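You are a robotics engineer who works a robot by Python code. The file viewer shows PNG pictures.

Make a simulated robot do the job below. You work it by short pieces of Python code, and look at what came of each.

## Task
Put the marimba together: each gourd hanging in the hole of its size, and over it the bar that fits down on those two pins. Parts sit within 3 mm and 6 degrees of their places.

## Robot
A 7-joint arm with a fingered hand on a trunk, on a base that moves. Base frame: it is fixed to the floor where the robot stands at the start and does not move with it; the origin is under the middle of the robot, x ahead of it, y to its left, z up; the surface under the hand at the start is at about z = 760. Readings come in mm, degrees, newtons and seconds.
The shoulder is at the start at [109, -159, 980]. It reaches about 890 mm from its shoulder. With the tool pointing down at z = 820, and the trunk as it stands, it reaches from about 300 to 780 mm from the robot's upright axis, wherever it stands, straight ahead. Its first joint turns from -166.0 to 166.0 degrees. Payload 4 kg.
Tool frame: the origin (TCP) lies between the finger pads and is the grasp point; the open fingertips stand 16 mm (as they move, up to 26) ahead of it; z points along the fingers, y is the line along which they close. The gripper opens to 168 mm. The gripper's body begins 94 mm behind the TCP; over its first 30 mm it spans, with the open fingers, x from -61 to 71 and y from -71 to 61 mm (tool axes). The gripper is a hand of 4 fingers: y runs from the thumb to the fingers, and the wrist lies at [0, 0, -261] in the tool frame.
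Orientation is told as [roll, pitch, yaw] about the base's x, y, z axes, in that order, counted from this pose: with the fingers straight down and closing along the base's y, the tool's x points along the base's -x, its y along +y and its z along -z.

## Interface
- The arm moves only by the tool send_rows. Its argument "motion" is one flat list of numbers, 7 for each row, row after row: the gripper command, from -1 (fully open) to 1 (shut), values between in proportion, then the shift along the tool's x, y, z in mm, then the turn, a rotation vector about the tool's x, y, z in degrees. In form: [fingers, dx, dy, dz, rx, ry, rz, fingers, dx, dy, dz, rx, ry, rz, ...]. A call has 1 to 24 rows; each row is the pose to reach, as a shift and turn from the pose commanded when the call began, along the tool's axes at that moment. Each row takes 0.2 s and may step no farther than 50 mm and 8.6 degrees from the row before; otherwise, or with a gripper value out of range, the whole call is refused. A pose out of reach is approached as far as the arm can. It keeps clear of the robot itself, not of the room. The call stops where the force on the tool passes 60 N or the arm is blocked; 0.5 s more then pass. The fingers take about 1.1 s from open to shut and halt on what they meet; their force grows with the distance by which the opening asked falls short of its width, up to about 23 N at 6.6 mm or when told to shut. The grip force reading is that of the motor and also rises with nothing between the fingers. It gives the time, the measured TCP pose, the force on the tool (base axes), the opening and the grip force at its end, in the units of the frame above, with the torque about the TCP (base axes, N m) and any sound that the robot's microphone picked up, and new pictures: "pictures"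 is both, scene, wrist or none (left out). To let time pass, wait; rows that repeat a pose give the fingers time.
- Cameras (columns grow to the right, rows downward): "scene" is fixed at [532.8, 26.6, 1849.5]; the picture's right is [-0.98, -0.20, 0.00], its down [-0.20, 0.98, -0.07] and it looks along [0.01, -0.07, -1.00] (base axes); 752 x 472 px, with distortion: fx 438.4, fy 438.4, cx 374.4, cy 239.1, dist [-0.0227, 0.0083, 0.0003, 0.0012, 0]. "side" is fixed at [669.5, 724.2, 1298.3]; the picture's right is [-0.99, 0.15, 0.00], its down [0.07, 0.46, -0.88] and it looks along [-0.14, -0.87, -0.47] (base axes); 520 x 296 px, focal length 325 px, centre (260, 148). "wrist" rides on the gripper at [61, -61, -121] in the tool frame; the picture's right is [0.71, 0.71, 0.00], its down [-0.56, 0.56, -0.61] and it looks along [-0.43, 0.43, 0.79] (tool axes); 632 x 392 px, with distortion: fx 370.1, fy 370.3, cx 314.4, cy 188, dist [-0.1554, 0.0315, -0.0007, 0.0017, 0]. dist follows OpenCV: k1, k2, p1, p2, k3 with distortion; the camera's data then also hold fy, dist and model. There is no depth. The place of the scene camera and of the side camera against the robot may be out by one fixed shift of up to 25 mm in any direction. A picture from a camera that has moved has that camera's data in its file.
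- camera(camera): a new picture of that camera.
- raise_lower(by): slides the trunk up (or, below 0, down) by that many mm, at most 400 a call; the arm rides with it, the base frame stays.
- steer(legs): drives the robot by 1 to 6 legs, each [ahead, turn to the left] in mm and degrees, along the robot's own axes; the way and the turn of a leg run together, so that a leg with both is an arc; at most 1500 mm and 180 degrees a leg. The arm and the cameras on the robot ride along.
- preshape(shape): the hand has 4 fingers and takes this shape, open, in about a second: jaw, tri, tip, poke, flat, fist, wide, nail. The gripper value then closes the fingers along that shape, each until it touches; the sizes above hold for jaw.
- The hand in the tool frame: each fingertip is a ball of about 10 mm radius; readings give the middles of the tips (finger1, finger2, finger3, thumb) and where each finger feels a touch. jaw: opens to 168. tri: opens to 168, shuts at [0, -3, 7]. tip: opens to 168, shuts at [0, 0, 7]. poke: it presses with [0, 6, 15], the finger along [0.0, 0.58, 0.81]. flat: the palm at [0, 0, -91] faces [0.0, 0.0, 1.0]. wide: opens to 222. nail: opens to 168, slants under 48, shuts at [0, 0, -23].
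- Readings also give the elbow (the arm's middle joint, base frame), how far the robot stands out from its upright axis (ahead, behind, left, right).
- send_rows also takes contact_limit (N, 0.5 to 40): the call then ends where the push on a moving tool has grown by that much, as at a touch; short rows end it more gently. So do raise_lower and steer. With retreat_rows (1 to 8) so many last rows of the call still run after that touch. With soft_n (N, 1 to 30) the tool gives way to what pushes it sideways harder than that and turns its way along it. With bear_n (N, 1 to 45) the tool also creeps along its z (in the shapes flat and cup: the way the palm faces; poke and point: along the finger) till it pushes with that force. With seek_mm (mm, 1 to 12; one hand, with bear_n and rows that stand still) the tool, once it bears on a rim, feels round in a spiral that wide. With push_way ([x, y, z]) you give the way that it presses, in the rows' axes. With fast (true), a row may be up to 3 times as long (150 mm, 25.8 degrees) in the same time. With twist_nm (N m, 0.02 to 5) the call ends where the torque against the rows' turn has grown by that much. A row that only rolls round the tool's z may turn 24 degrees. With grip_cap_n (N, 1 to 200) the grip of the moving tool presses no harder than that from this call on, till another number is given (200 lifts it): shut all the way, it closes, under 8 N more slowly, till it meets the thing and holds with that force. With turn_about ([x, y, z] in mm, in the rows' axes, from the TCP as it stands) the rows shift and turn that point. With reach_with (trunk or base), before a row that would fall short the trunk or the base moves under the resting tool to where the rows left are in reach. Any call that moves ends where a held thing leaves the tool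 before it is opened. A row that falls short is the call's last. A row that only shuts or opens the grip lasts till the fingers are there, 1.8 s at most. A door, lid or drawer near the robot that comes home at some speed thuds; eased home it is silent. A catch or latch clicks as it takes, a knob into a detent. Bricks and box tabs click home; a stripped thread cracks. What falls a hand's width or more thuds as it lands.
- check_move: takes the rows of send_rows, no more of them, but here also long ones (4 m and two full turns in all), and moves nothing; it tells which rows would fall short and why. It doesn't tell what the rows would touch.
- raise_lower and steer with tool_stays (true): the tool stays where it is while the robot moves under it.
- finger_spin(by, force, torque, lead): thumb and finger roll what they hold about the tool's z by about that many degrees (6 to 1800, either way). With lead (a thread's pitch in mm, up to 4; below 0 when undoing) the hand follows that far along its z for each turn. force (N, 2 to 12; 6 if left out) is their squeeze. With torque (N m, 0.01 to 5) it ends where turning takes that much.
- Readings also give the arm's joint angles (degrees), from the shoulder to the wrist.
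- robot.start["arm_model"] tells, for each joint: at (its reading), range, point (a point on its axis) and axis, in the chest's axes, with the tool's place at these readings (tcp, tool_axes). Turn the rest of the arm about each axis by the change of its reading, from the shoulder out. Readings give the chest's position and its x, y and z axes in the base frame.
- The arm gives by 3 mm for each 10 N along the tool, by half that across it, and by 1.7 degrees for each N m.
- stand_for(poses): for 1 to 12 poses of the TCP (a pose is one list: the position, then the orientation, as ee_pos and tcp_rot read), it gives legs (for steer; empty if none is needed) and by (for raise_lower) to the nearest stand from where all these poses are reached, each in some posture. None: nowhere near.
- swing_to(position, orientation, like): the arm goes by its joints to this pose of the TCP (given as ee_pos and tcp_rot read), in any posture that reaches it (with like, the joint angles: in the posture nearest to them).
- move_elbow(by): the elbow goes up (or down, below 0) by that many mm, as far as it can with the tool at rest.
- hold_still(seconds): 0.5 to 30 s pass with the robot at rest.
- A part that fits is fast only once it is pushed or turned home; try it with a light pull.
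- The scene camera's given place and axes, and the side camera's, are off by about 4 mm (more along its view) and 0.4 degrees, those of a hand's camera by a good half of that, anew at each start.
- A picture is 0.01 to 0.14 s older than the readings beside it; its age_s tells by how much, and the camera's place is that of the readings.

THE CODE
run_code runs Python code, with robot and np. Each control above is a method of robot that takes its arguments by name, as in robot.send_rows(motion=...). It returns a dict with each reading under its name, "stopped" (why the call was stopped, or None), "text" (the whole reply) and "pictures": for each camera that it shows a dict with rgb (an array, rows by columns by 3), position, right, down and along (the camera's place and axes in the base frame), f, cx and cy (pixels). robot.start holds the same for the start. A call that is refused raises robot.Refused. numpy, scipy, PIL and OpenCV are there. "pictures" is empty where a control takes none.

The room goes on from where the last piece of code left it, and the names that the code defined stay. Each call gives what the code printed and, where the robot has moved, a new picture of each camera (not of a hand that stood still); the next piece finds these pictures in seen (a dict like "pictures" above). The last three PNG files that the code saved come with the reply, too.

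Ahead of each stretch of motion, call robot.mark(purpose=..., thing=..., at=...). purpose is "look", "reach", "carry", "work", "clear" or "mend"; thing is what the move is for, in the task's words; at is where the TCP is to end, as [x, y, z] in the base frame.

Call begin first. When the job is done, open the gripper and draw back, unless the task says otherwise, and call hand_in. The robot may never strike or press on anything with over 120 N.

Request:
begin()

```text
The code runs in /workdir/runs/start0.
time_s: 0.0
ee_pos: [381.6, -286.0, 1147.6]
tcp_rot: [0.1, -0.1, 0.1]
wrist_force: [-0.7, 0.2, -1.0]
ft_torque: [0.05, -0.04, -0.01]
width: 168.1
gripper_force: 0.0
shape: jaw
fingertips: [[93.4, 1.0, 7.0], [-0.2, 92.6, 7.6], [-93.0, -0.4, 7.0], [0.2, -92.9, 6.7]]
joint angles: [72.9, -47.7, -2.4, 82.4, 0.0, 100.0, -115.2]
elbow: [130.5, -167.7, 1322.2]
trunk travel left (down, up): [-544.0, 46.0]
robot x, y, heading: [0.1, -0.1, 0.2]
stands out: [486.0, 255.0, 267.0, 392.0]
chest position: [-0.5, -1.0, 1059.6]
chest axes: [[1.0, 0.0, 0.0], [0.0, 1.0, 0.0001], [0.0, -0.0001, 1.0]]
at 0 s; pictures: scene, wrist, side
```

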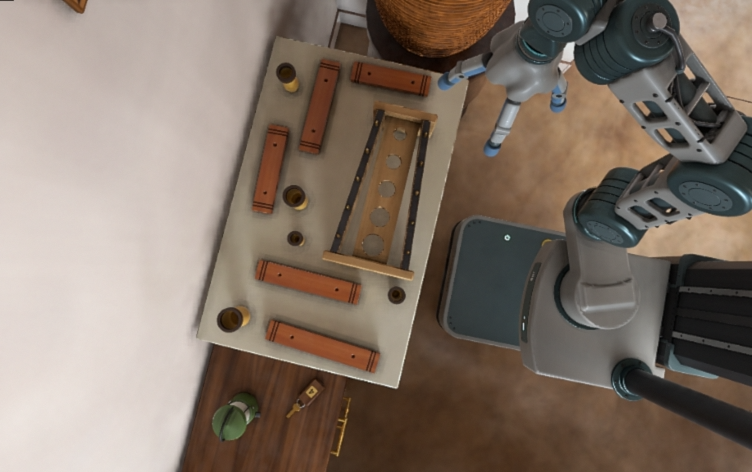

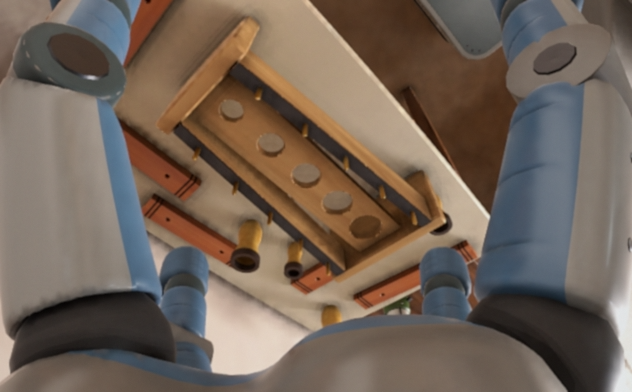

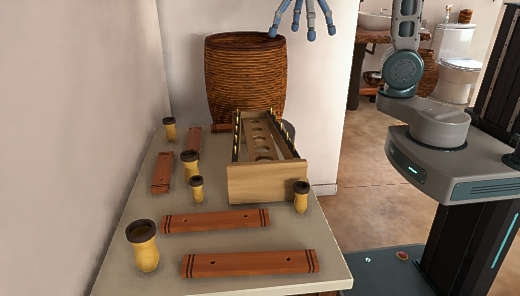

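```python
import numpy as np, cv2, os
from PIL import Image
s=robot.start
print(s.keys())
for k,v in s.items():
    if k not in('pictures','text'): print(k,v)
for c,p in s['pictures'].items():
    print(c,{k:v for k,v in p.items() if k!='rgb'}, p['rgb'].shape)
print(os.getcwd(), os.listdir('.'))
def up(rgb,box,k,name):
    im=Image.fromarray(rgb).crop(box)
    im=im.resize((im.width*k,im.height*k),Image.LANCZOS); im.save(name); return im
up(s['pictures']['scene']['rgb'],(180,20,490,400),4,'a.png')
up(s['pictures']['side']['rgb'],(80,90,380,296),5,'b.png')
up(s['pictures']['wrist']['rgb'],(100,0,500,340),4,'c.png')
```

```text
dict_keys(['stopped', 'text', 'time_s', 'ee_pos', 'tcp_rot', 'wrist_force', 'ft_torque', 'width', 'gripper_force', 'shape', 'fingertips', 'joint angles', 'elbow', 'trunk travel left (down, up)', 'robot x, y, heading', 'stands out', 'chest position', 'chest axes', 'pictures', 'arm_model'])
stopped None
time_s 0.0
ee_pos [381.6, -286.0, 1147.6]
tcp_rot [0.1, -0.1, 0.1]
wrist_force [-0.7, 0.2, -1.0]
ft_torque [0.05, -0.04, -0.01]
width 168.1
gripper_force 0.0
shape jaw
fingertips [[93.4, 1.0, 7.0], [-0.2, 92.6, 7.6], [-93.0, -0.4, 7.0], [0.2, -92.9, 6.7]]
joint angles [72.9, -47.7, -2.4, 82.4, 0.0, 100.0, -115.2]
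elbow [130.5, -167.7, 1322.2]
trunk travel left (down, up) [-544.0, 46.0]
robot x, y, heading [0.1, -0.1, 0.2]
stands out [486.0, 255.0, 267.0, 392.0]
chest position [-0.5, -1.0, 1059.6]
chest axes [[1.0, 0.0, 0.0], [0.0, 1.0, 0.0001], [0.0, -0.0001, 1.0]]
arm_model {'at': [72.92, -47.74, -2.41, 82.42, -0.03, 99.99, -115.15], 'range': [[-164.0, 164.0], [-135.0, 135.0], [-84.0, 118.0], [2.0, 147.0], [-84.0, 84.0], [-115.0, 115.0], [-172.0, 172.0]], 'point': [[60.0, 0.1, -159.7], [108.8, -158.6, -79.7], [108.8, -158.6, 0.1], [131.3, -169.2, 263.6], [314.2, -255.2, 335.7], [381.0, -286.5, 348.7], [380.9, -286.5, 278.7]], 'axis': [[0.0, -0.0001, -1.0], [0.0, -0.0001, -1.0], [0.4254, 0.905, -0.0001], [0.4254, 0.905, -0.0001], [0.157, -0.0739, -0.9848], [0.425, 0.9052, -0.0001], [-0.0001, -0.0001, -1.0]], 'slides': [False, False, False, False, False, False, False], 'tcp': [380.9, -286.5, 87.9], 'tool_axes': [[-1.0, -0.0001, 0.0001], [-0.0001, 1.0, -0.0001], [-0.0001, -0.0001, -1.0]]}
scene {'position': array([ 532.8,   26.6, 1849.5]), 'right': array([-0.9801, -0.1987,  0.    ]), 'down': array([-0.1982,  0.9777, -0.0692]), 'along': array([ 0.0138, -0.0679, -0.9976]), 'f': 438.4, 'cx': 374.4, 'cy': 239.1, 'fy': 438.4, 'dist': array([-0.0227,  0.0083,  0.0003,  0.0012,  0.    ]), 'model': 'radial', 'age_s': 0.041} (472, 752, 3)
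wrist {'position': array([ 320. , -347.6, 1266.6]), 'right': array([-7.063e-01,  7.079e-01,  7.000e-04]), 'down': array([0.559 , 0.5571, 0.6143]), 'along': array([ 0.4344,  0.4343, -0.7891]), 'f': 370.1, 'cx': 314.4, 'cy': 188.0, 'fy': 370.3, 'dist': array([-0.1554,  0.0315, -0.0007,  0.0017,  0.    ]), 'model': 'radial', 'age_s': 0.034} (392, 632, 3)
side {'position': array([ 669.5,  724.2, 1298.3]), 'right': array([-0.9881,  0.1536,  0.    ]), 'down': array([ 0.0718,  0.4618, -0.884 ]), 'along': array([-0.1358, -0.8736, -0.4674]), 'f': 324.9, 'cx': 260.0, 'cy': 148.0, 'age_s': 0.034} (296, 520, 3)
/workdir/runs/start0 ['now.json', '.link', '.new', '.mark', '.shown', 'printed.txt', 'pics']
at 0 s; pictures: a.png, b.png, c.png
```

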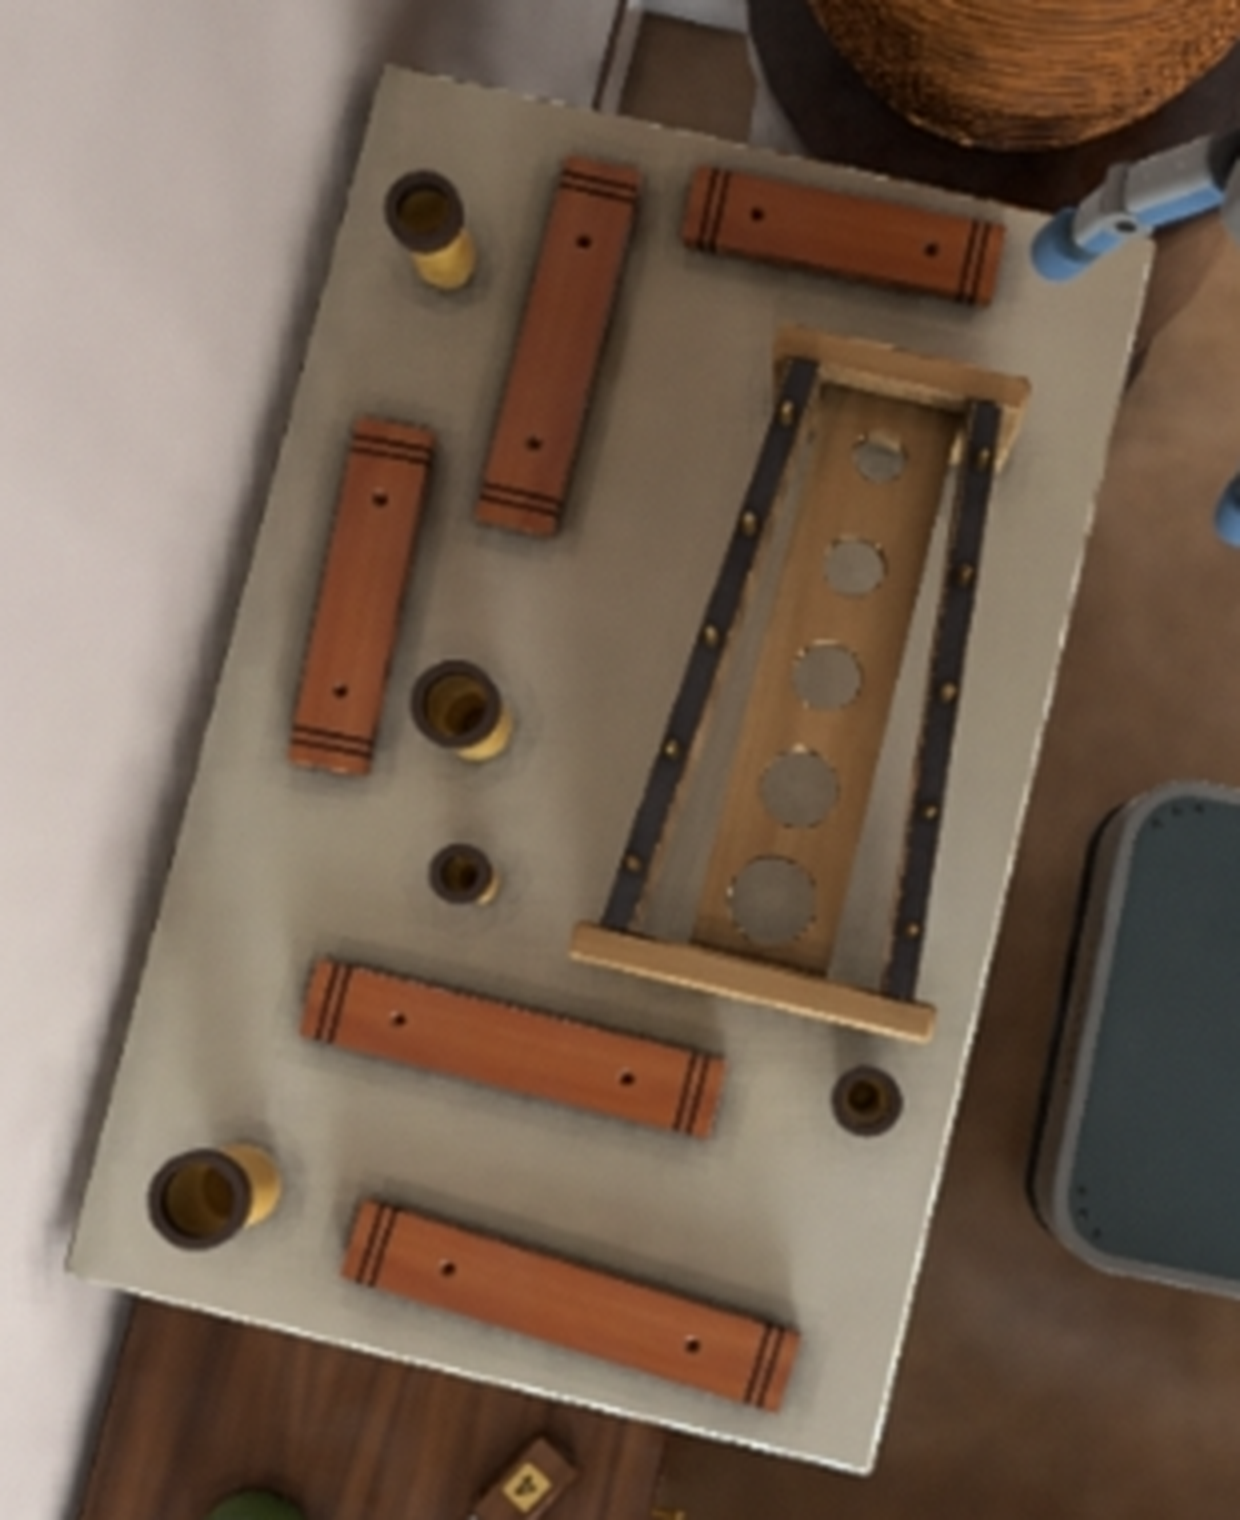

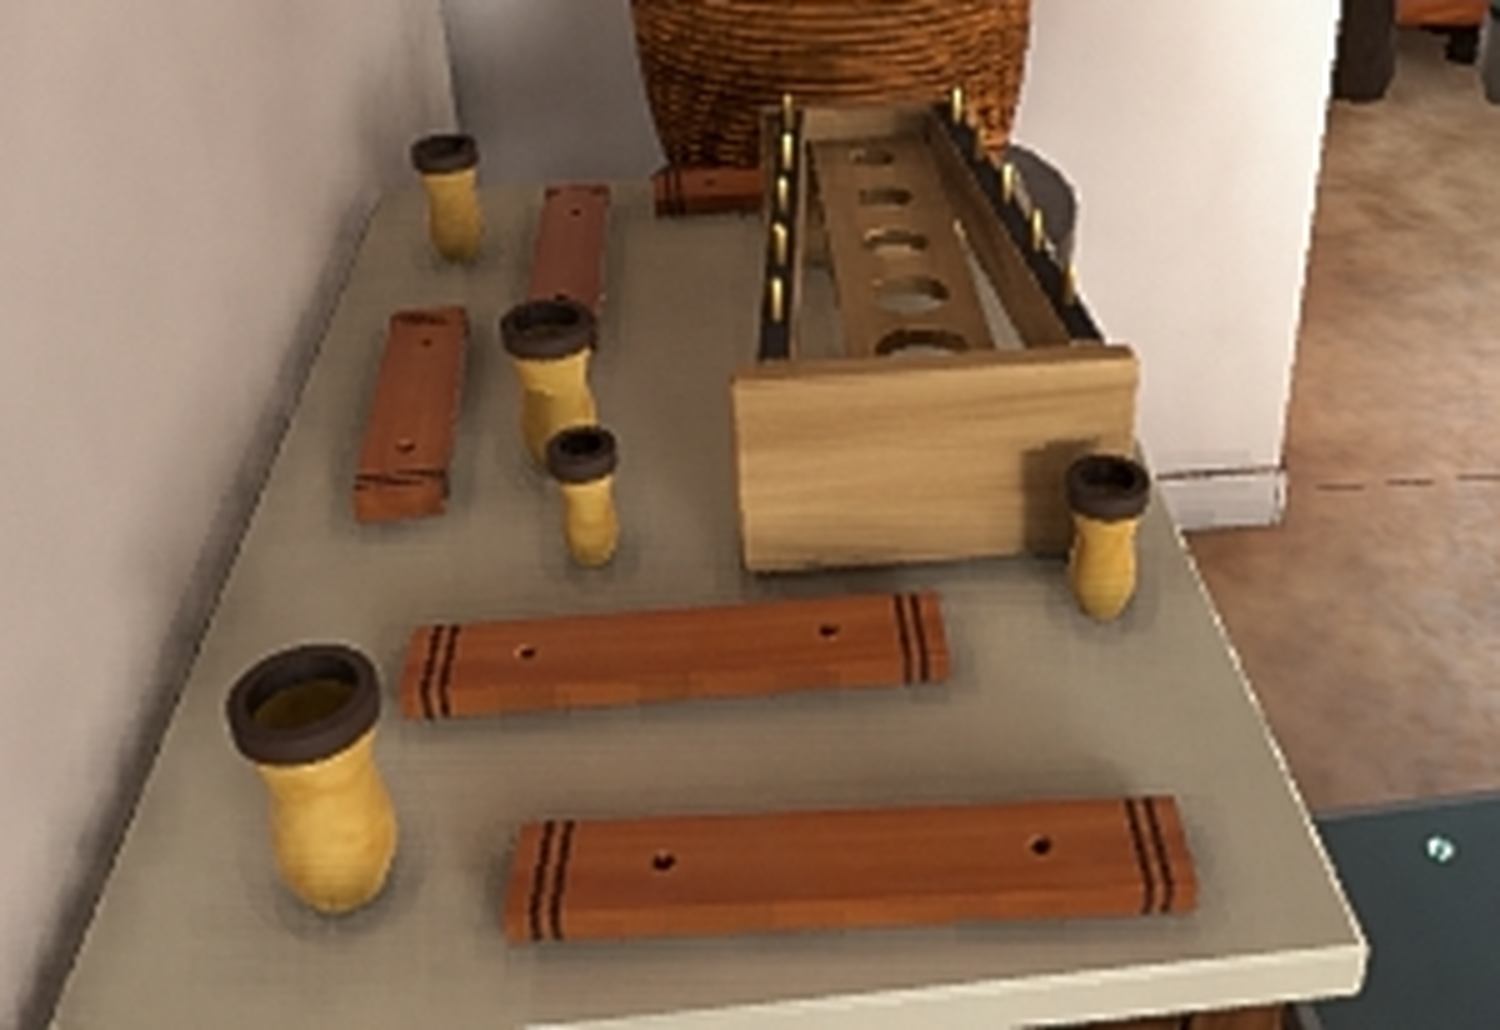

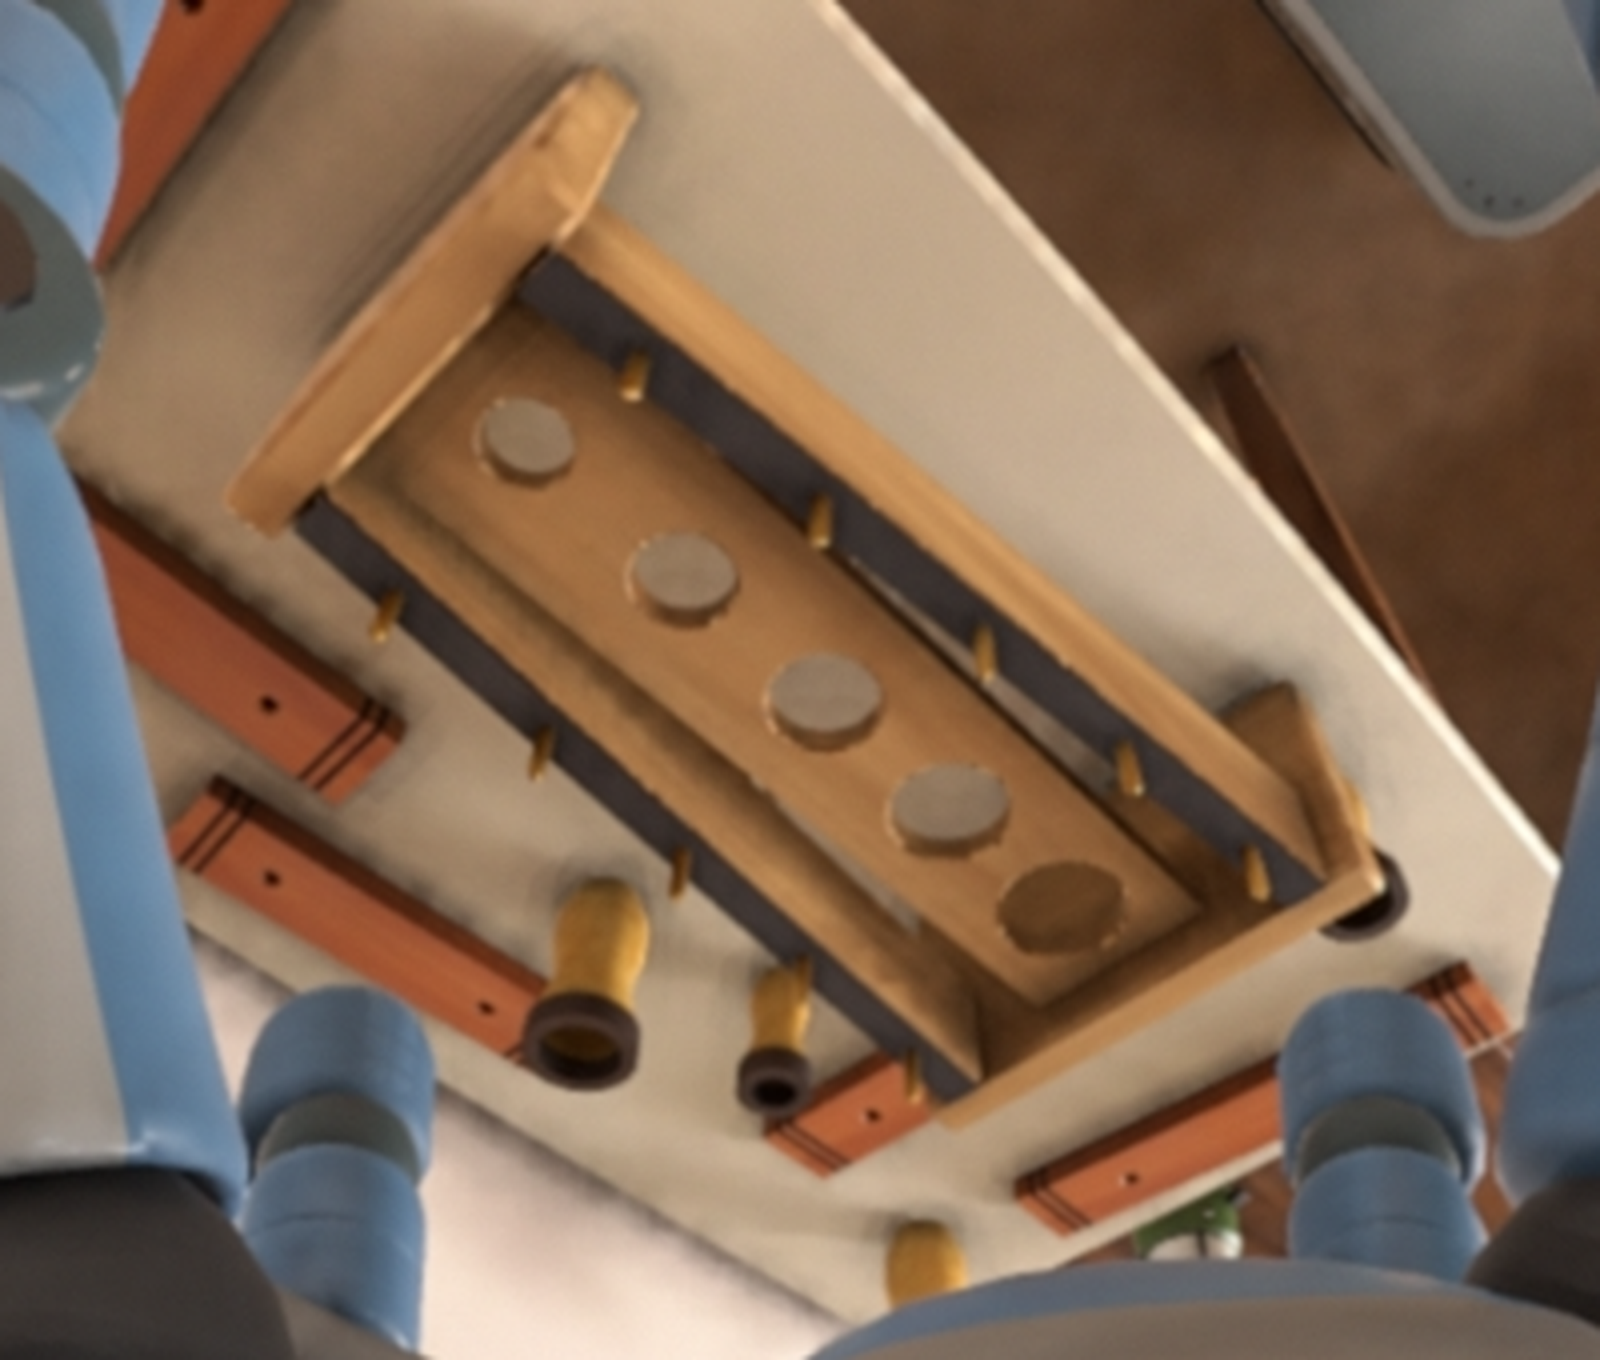

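```python
from scipy.spatial.transform import Rotation as Rot
from scipy.optimize import least_squares
def grab(cam,n=8):
    ims=[];p=None
    for i in range(n):
        r=robot.camera(camera=cam)
        p=r['pictures'][cam]; ims.append(p['rgb'].astype(float))
    q=dict(p); q['rgb']=np.clip(np.mean(ims,0),0,255).round().astype(np.uint8); q['f32']=np.mean(ims,0); q['sd']=np.std(ims,0).mean()
    q['read']={k:v for k,v in r.items() if k not in('pictures','text')}
    return q
P0={c:grab(c) for c in ('scene','side','wrist')}
for c in P0: print(c,P0[c]['sd'],P0[c]['position'],P0[c]['read'])
def proj(p,X):
    X=np.atleast_2d(np.array(X,float))-p['position']
    x=X@p['right']/(X@p['along']); y=X@p['down']/(X@p['along'])
    d=p.get('dist',None)
    if d is not None:
        k1,k2,p1,p2,k3=d; r2=x*x+y*y; f=1+k1*r2+k2*r2**2+k3*r2**3
        x,y=x*f+2*p1*x*y+p2*(r2+2*x*x), y*f+p1*(r2+2*y*y)+2*p2*x*y
    return np.stack([p['f']*x+p['cx'],p.get('fy',p['f'])*y+p['cy']],-1)
def ray(p,uv):
    uv=np.atleast_2d(np.array(uv,float))
    K=np.array([[p['f'],0,p['cx']],[0,p.get('fy',p['f']),p['cy']],[0,0,1]])
    d=p.get('dist',np.zeros(5))
    n=cv2.undistortPointsIter(uv[:,None,:],K,np.array(d,float),None,None,(3,50,1e-9))[:,0]
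    D=n[:,:1]*p['right']+n[:,1:]*p['down']+p['along']
    return D/np.linalg.norm(D,axis=1,keepdims=True)
def onz(p,uv,z):
    D=ray(p,uv); t=(z-p['position'][2])/D[:,2]
    return p['position']+D*t[:,None]
def crop(p,box,k,name,grid=10,marks=None):
    from PIL import ImageDraw
    rgb=p['rgb'] if isinstance(p,dict) else p
    im=Image.fromarray(rgb).crop(box); im=im.resize((im.width*k,im.height*k),Image.BICUBIC)
    d=ImageDraw.Draw(im)
    if grid:
        for u in range((box[0]//grid+1)*grid,box[2],grid):
            x=(u-box[0]+.5)*k; d.line([x,0,x,8],fill=(0,255,255)); d.text((x+2,8),str(u),fill=(0,255,255))
        for v in range((box[1]//grid+1)*grid,box[3],grid):
            y=(v-box[1]+.5)*k; d.line([0,y,8,y],fill=(0,255,255)); d.text((10,y-5),str(v),fill=(0,255,255))
    if marks is not None:
        for m in marks:
            x=(m[0]-box[0]+.5)*k; y=(m[1]-box[1]+.5)*k
            d.ellipse([x-1.5,y-1.5,x+1.5,y+1.5],fill=(0,255,0))
    im.save(name)
crop(P0['scene'],(315,95,445,285),8,'a.png')
crop(P0['side'],(215,100,325,220),12,'b.png')
crop(P0['wrist'],(150,10,460,300),5,'c.png')
```

```text
scene 0.6908144935724415 [ 532.8   26.6 1849.5] {'stopped': None, 'taken': ''}
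side 0.6895463456354198 [ 669.5  724.2 1298.3] {'stopped': None, 'taken': ''}
wrist 4.882926356431241 [ 320.  -347.6 1266.6] {'stopped': None, 'taken': ''}
at 0 s; pictures: a.png, b.png, c.png
```

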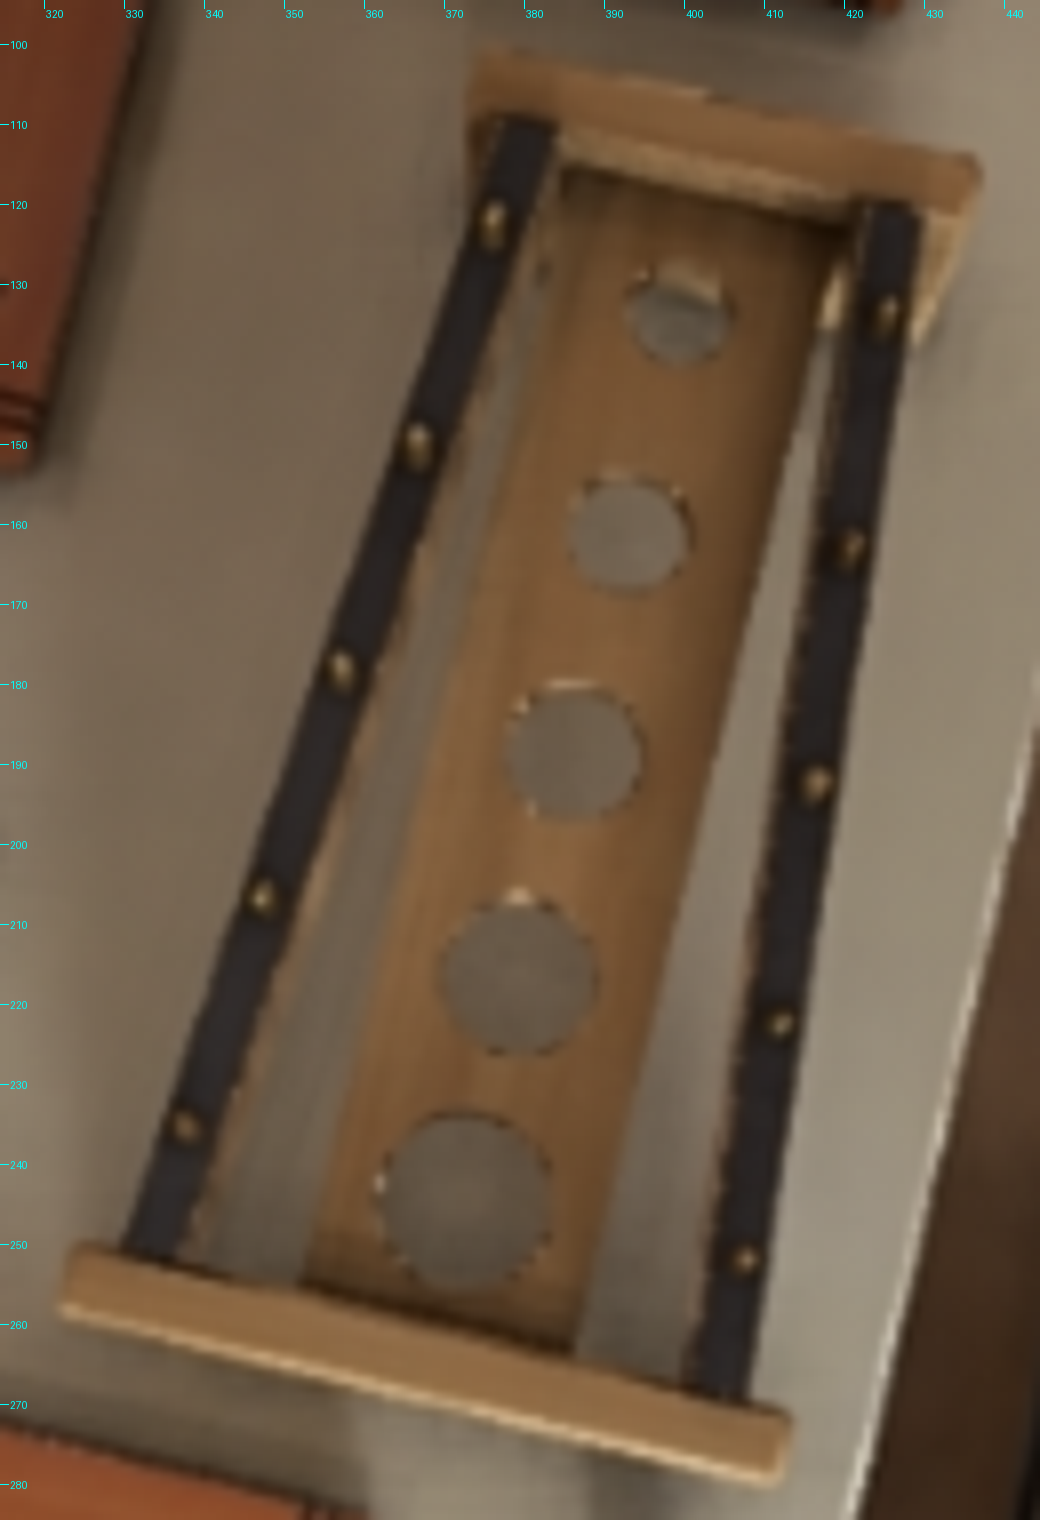

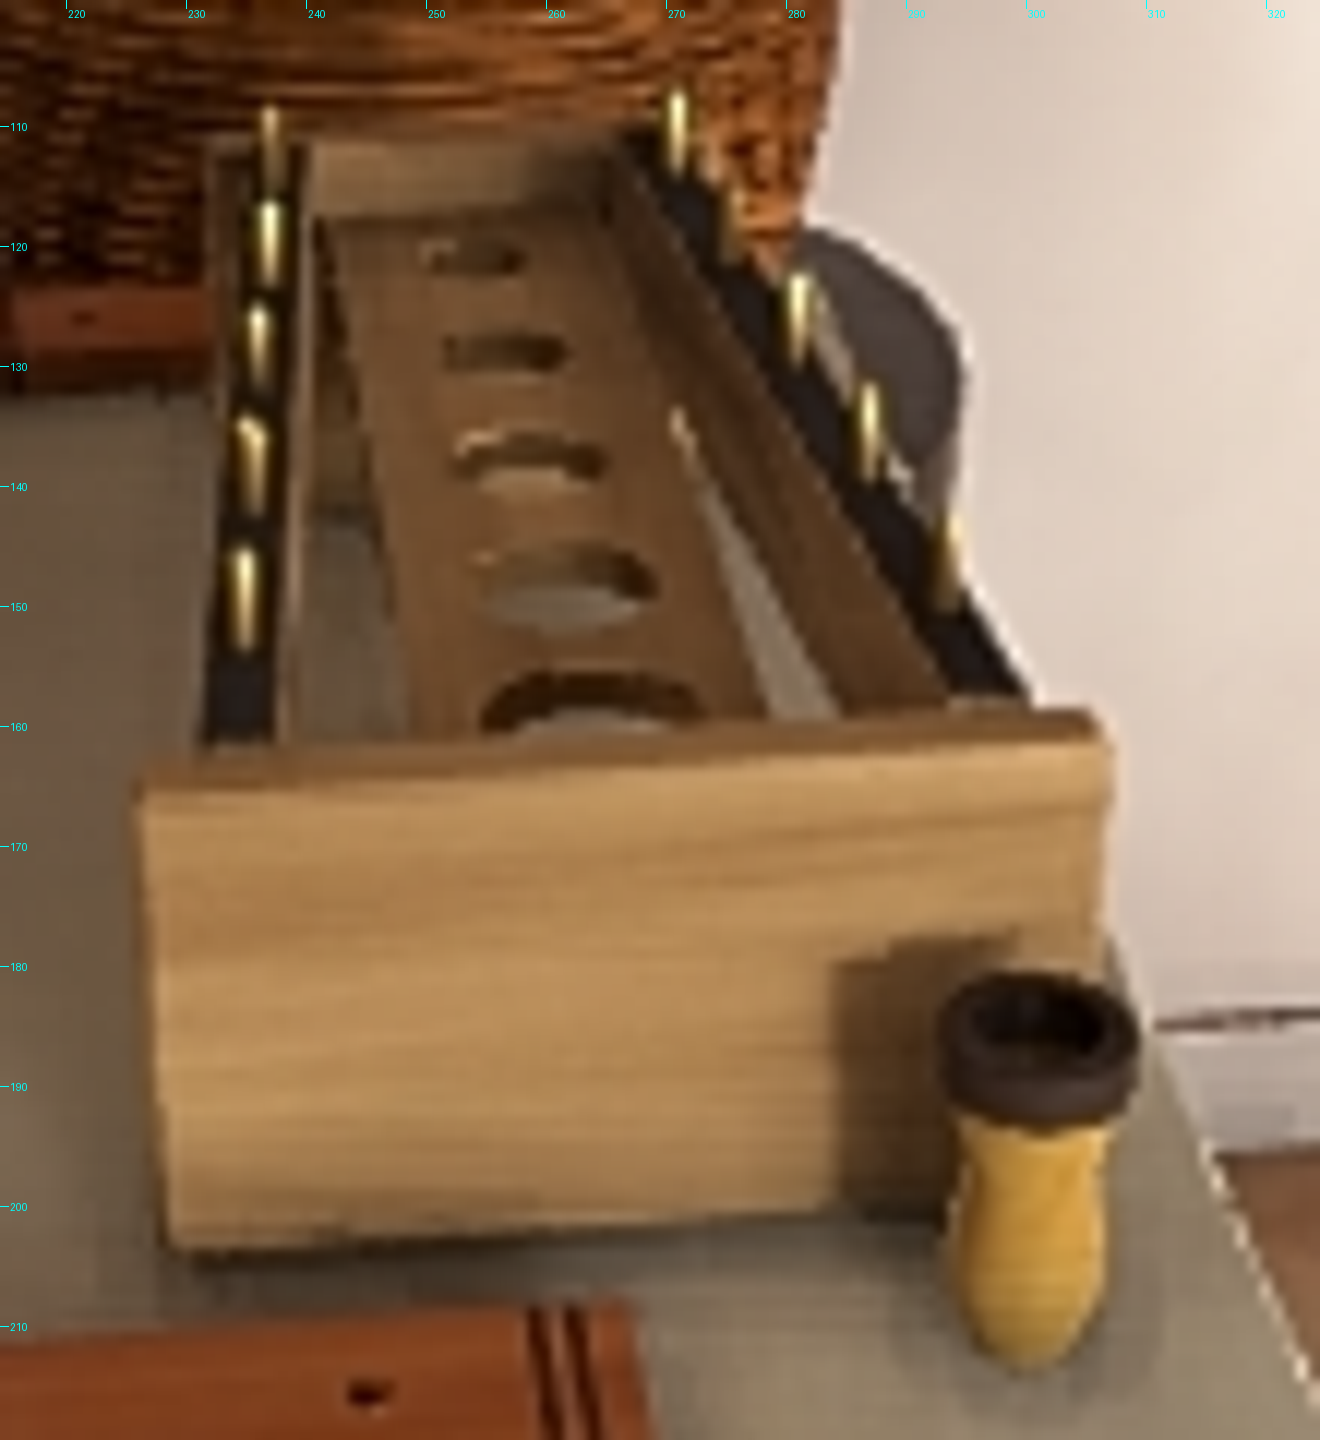

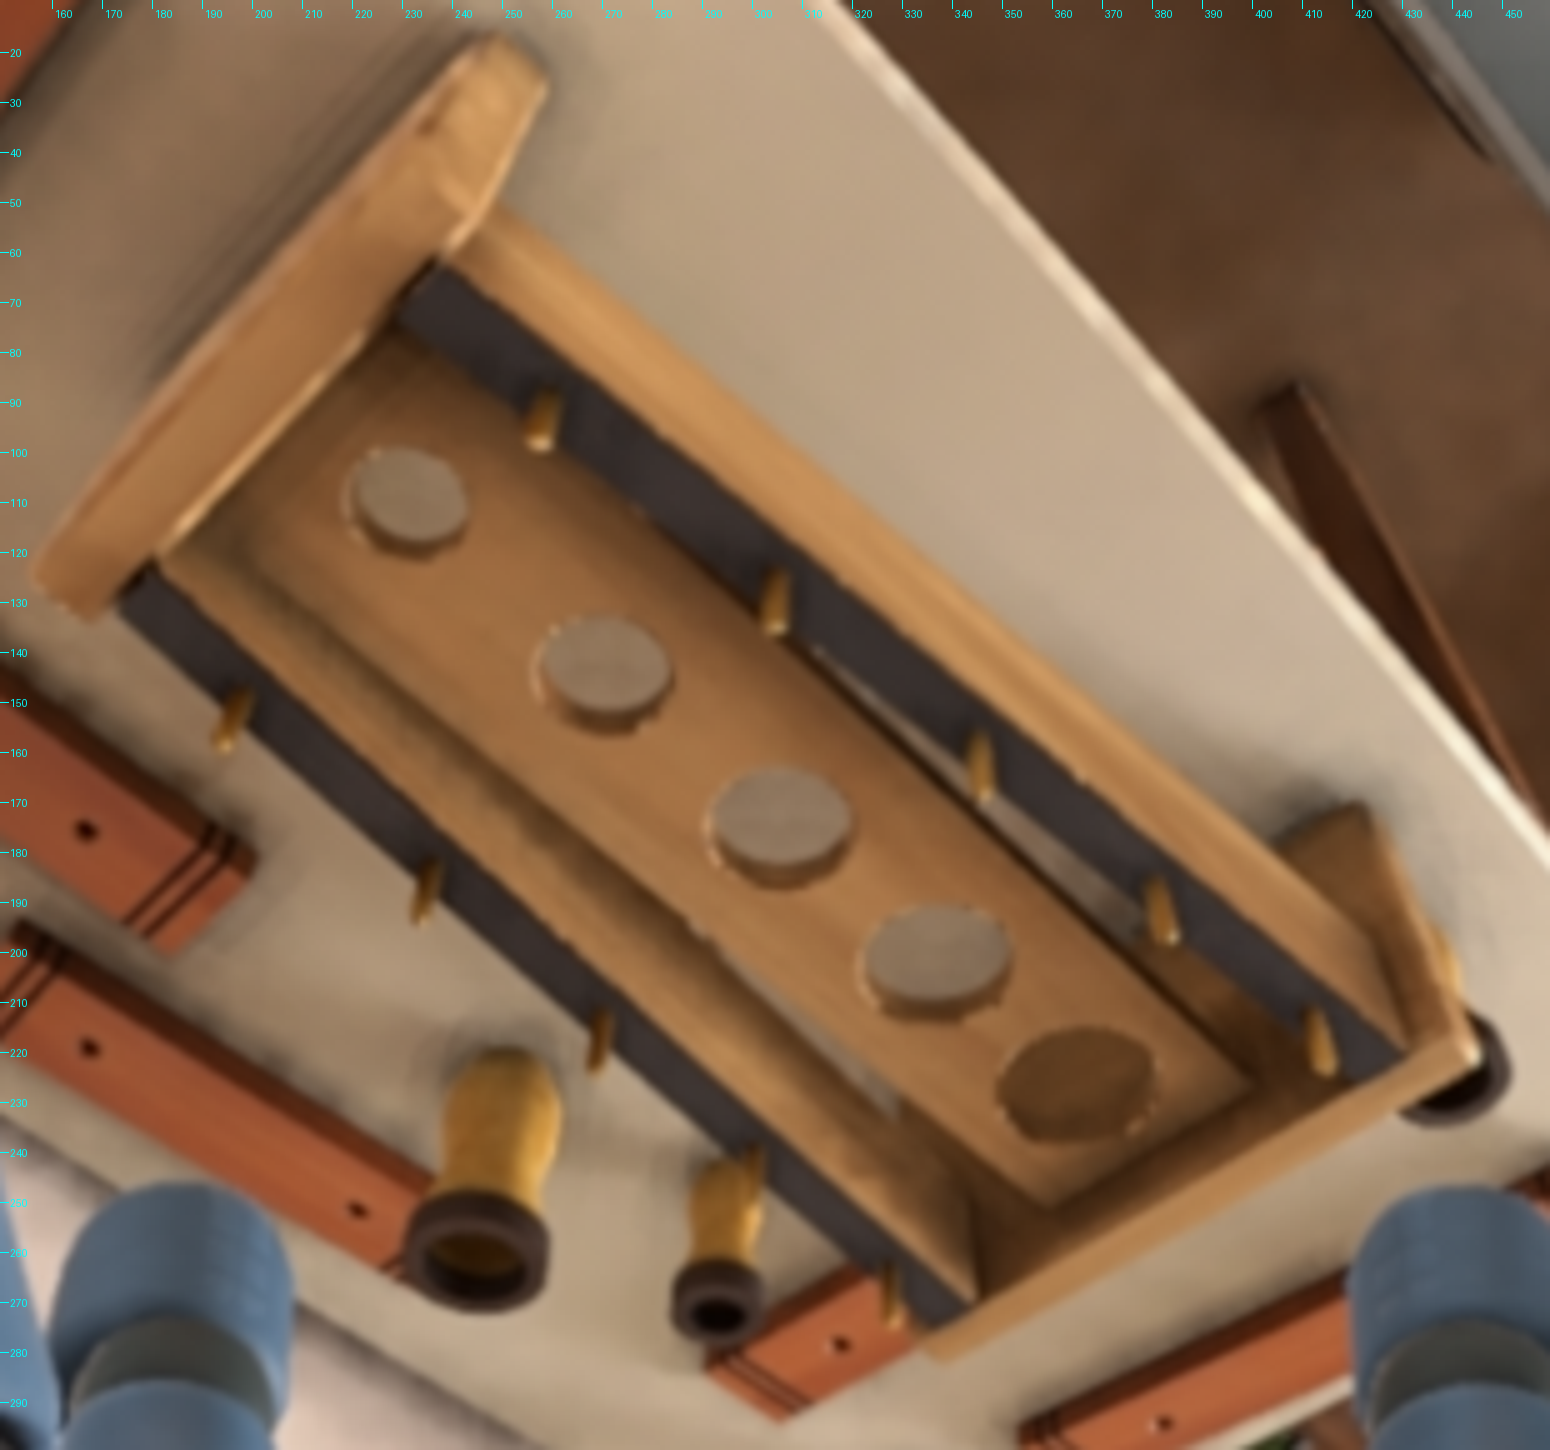

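```python
def gain(p,g):
    q=dict(p); q['rgb']=np.clip(255*(p['f32']/255)**g,0,255).astype(np.uint8); return q
S=gain(P0['scene'],0.65); Sd=gain(P0['side'],0.8)
crop(S,(245,30,440,220),7,'a.png')
crop(S,(190,175,420,395),6,'b.png')
crop(Sd,(115,110,330,285),7,'c.png')
```

```text
at 0 s; pictures: a.png, b.png, c.png
```

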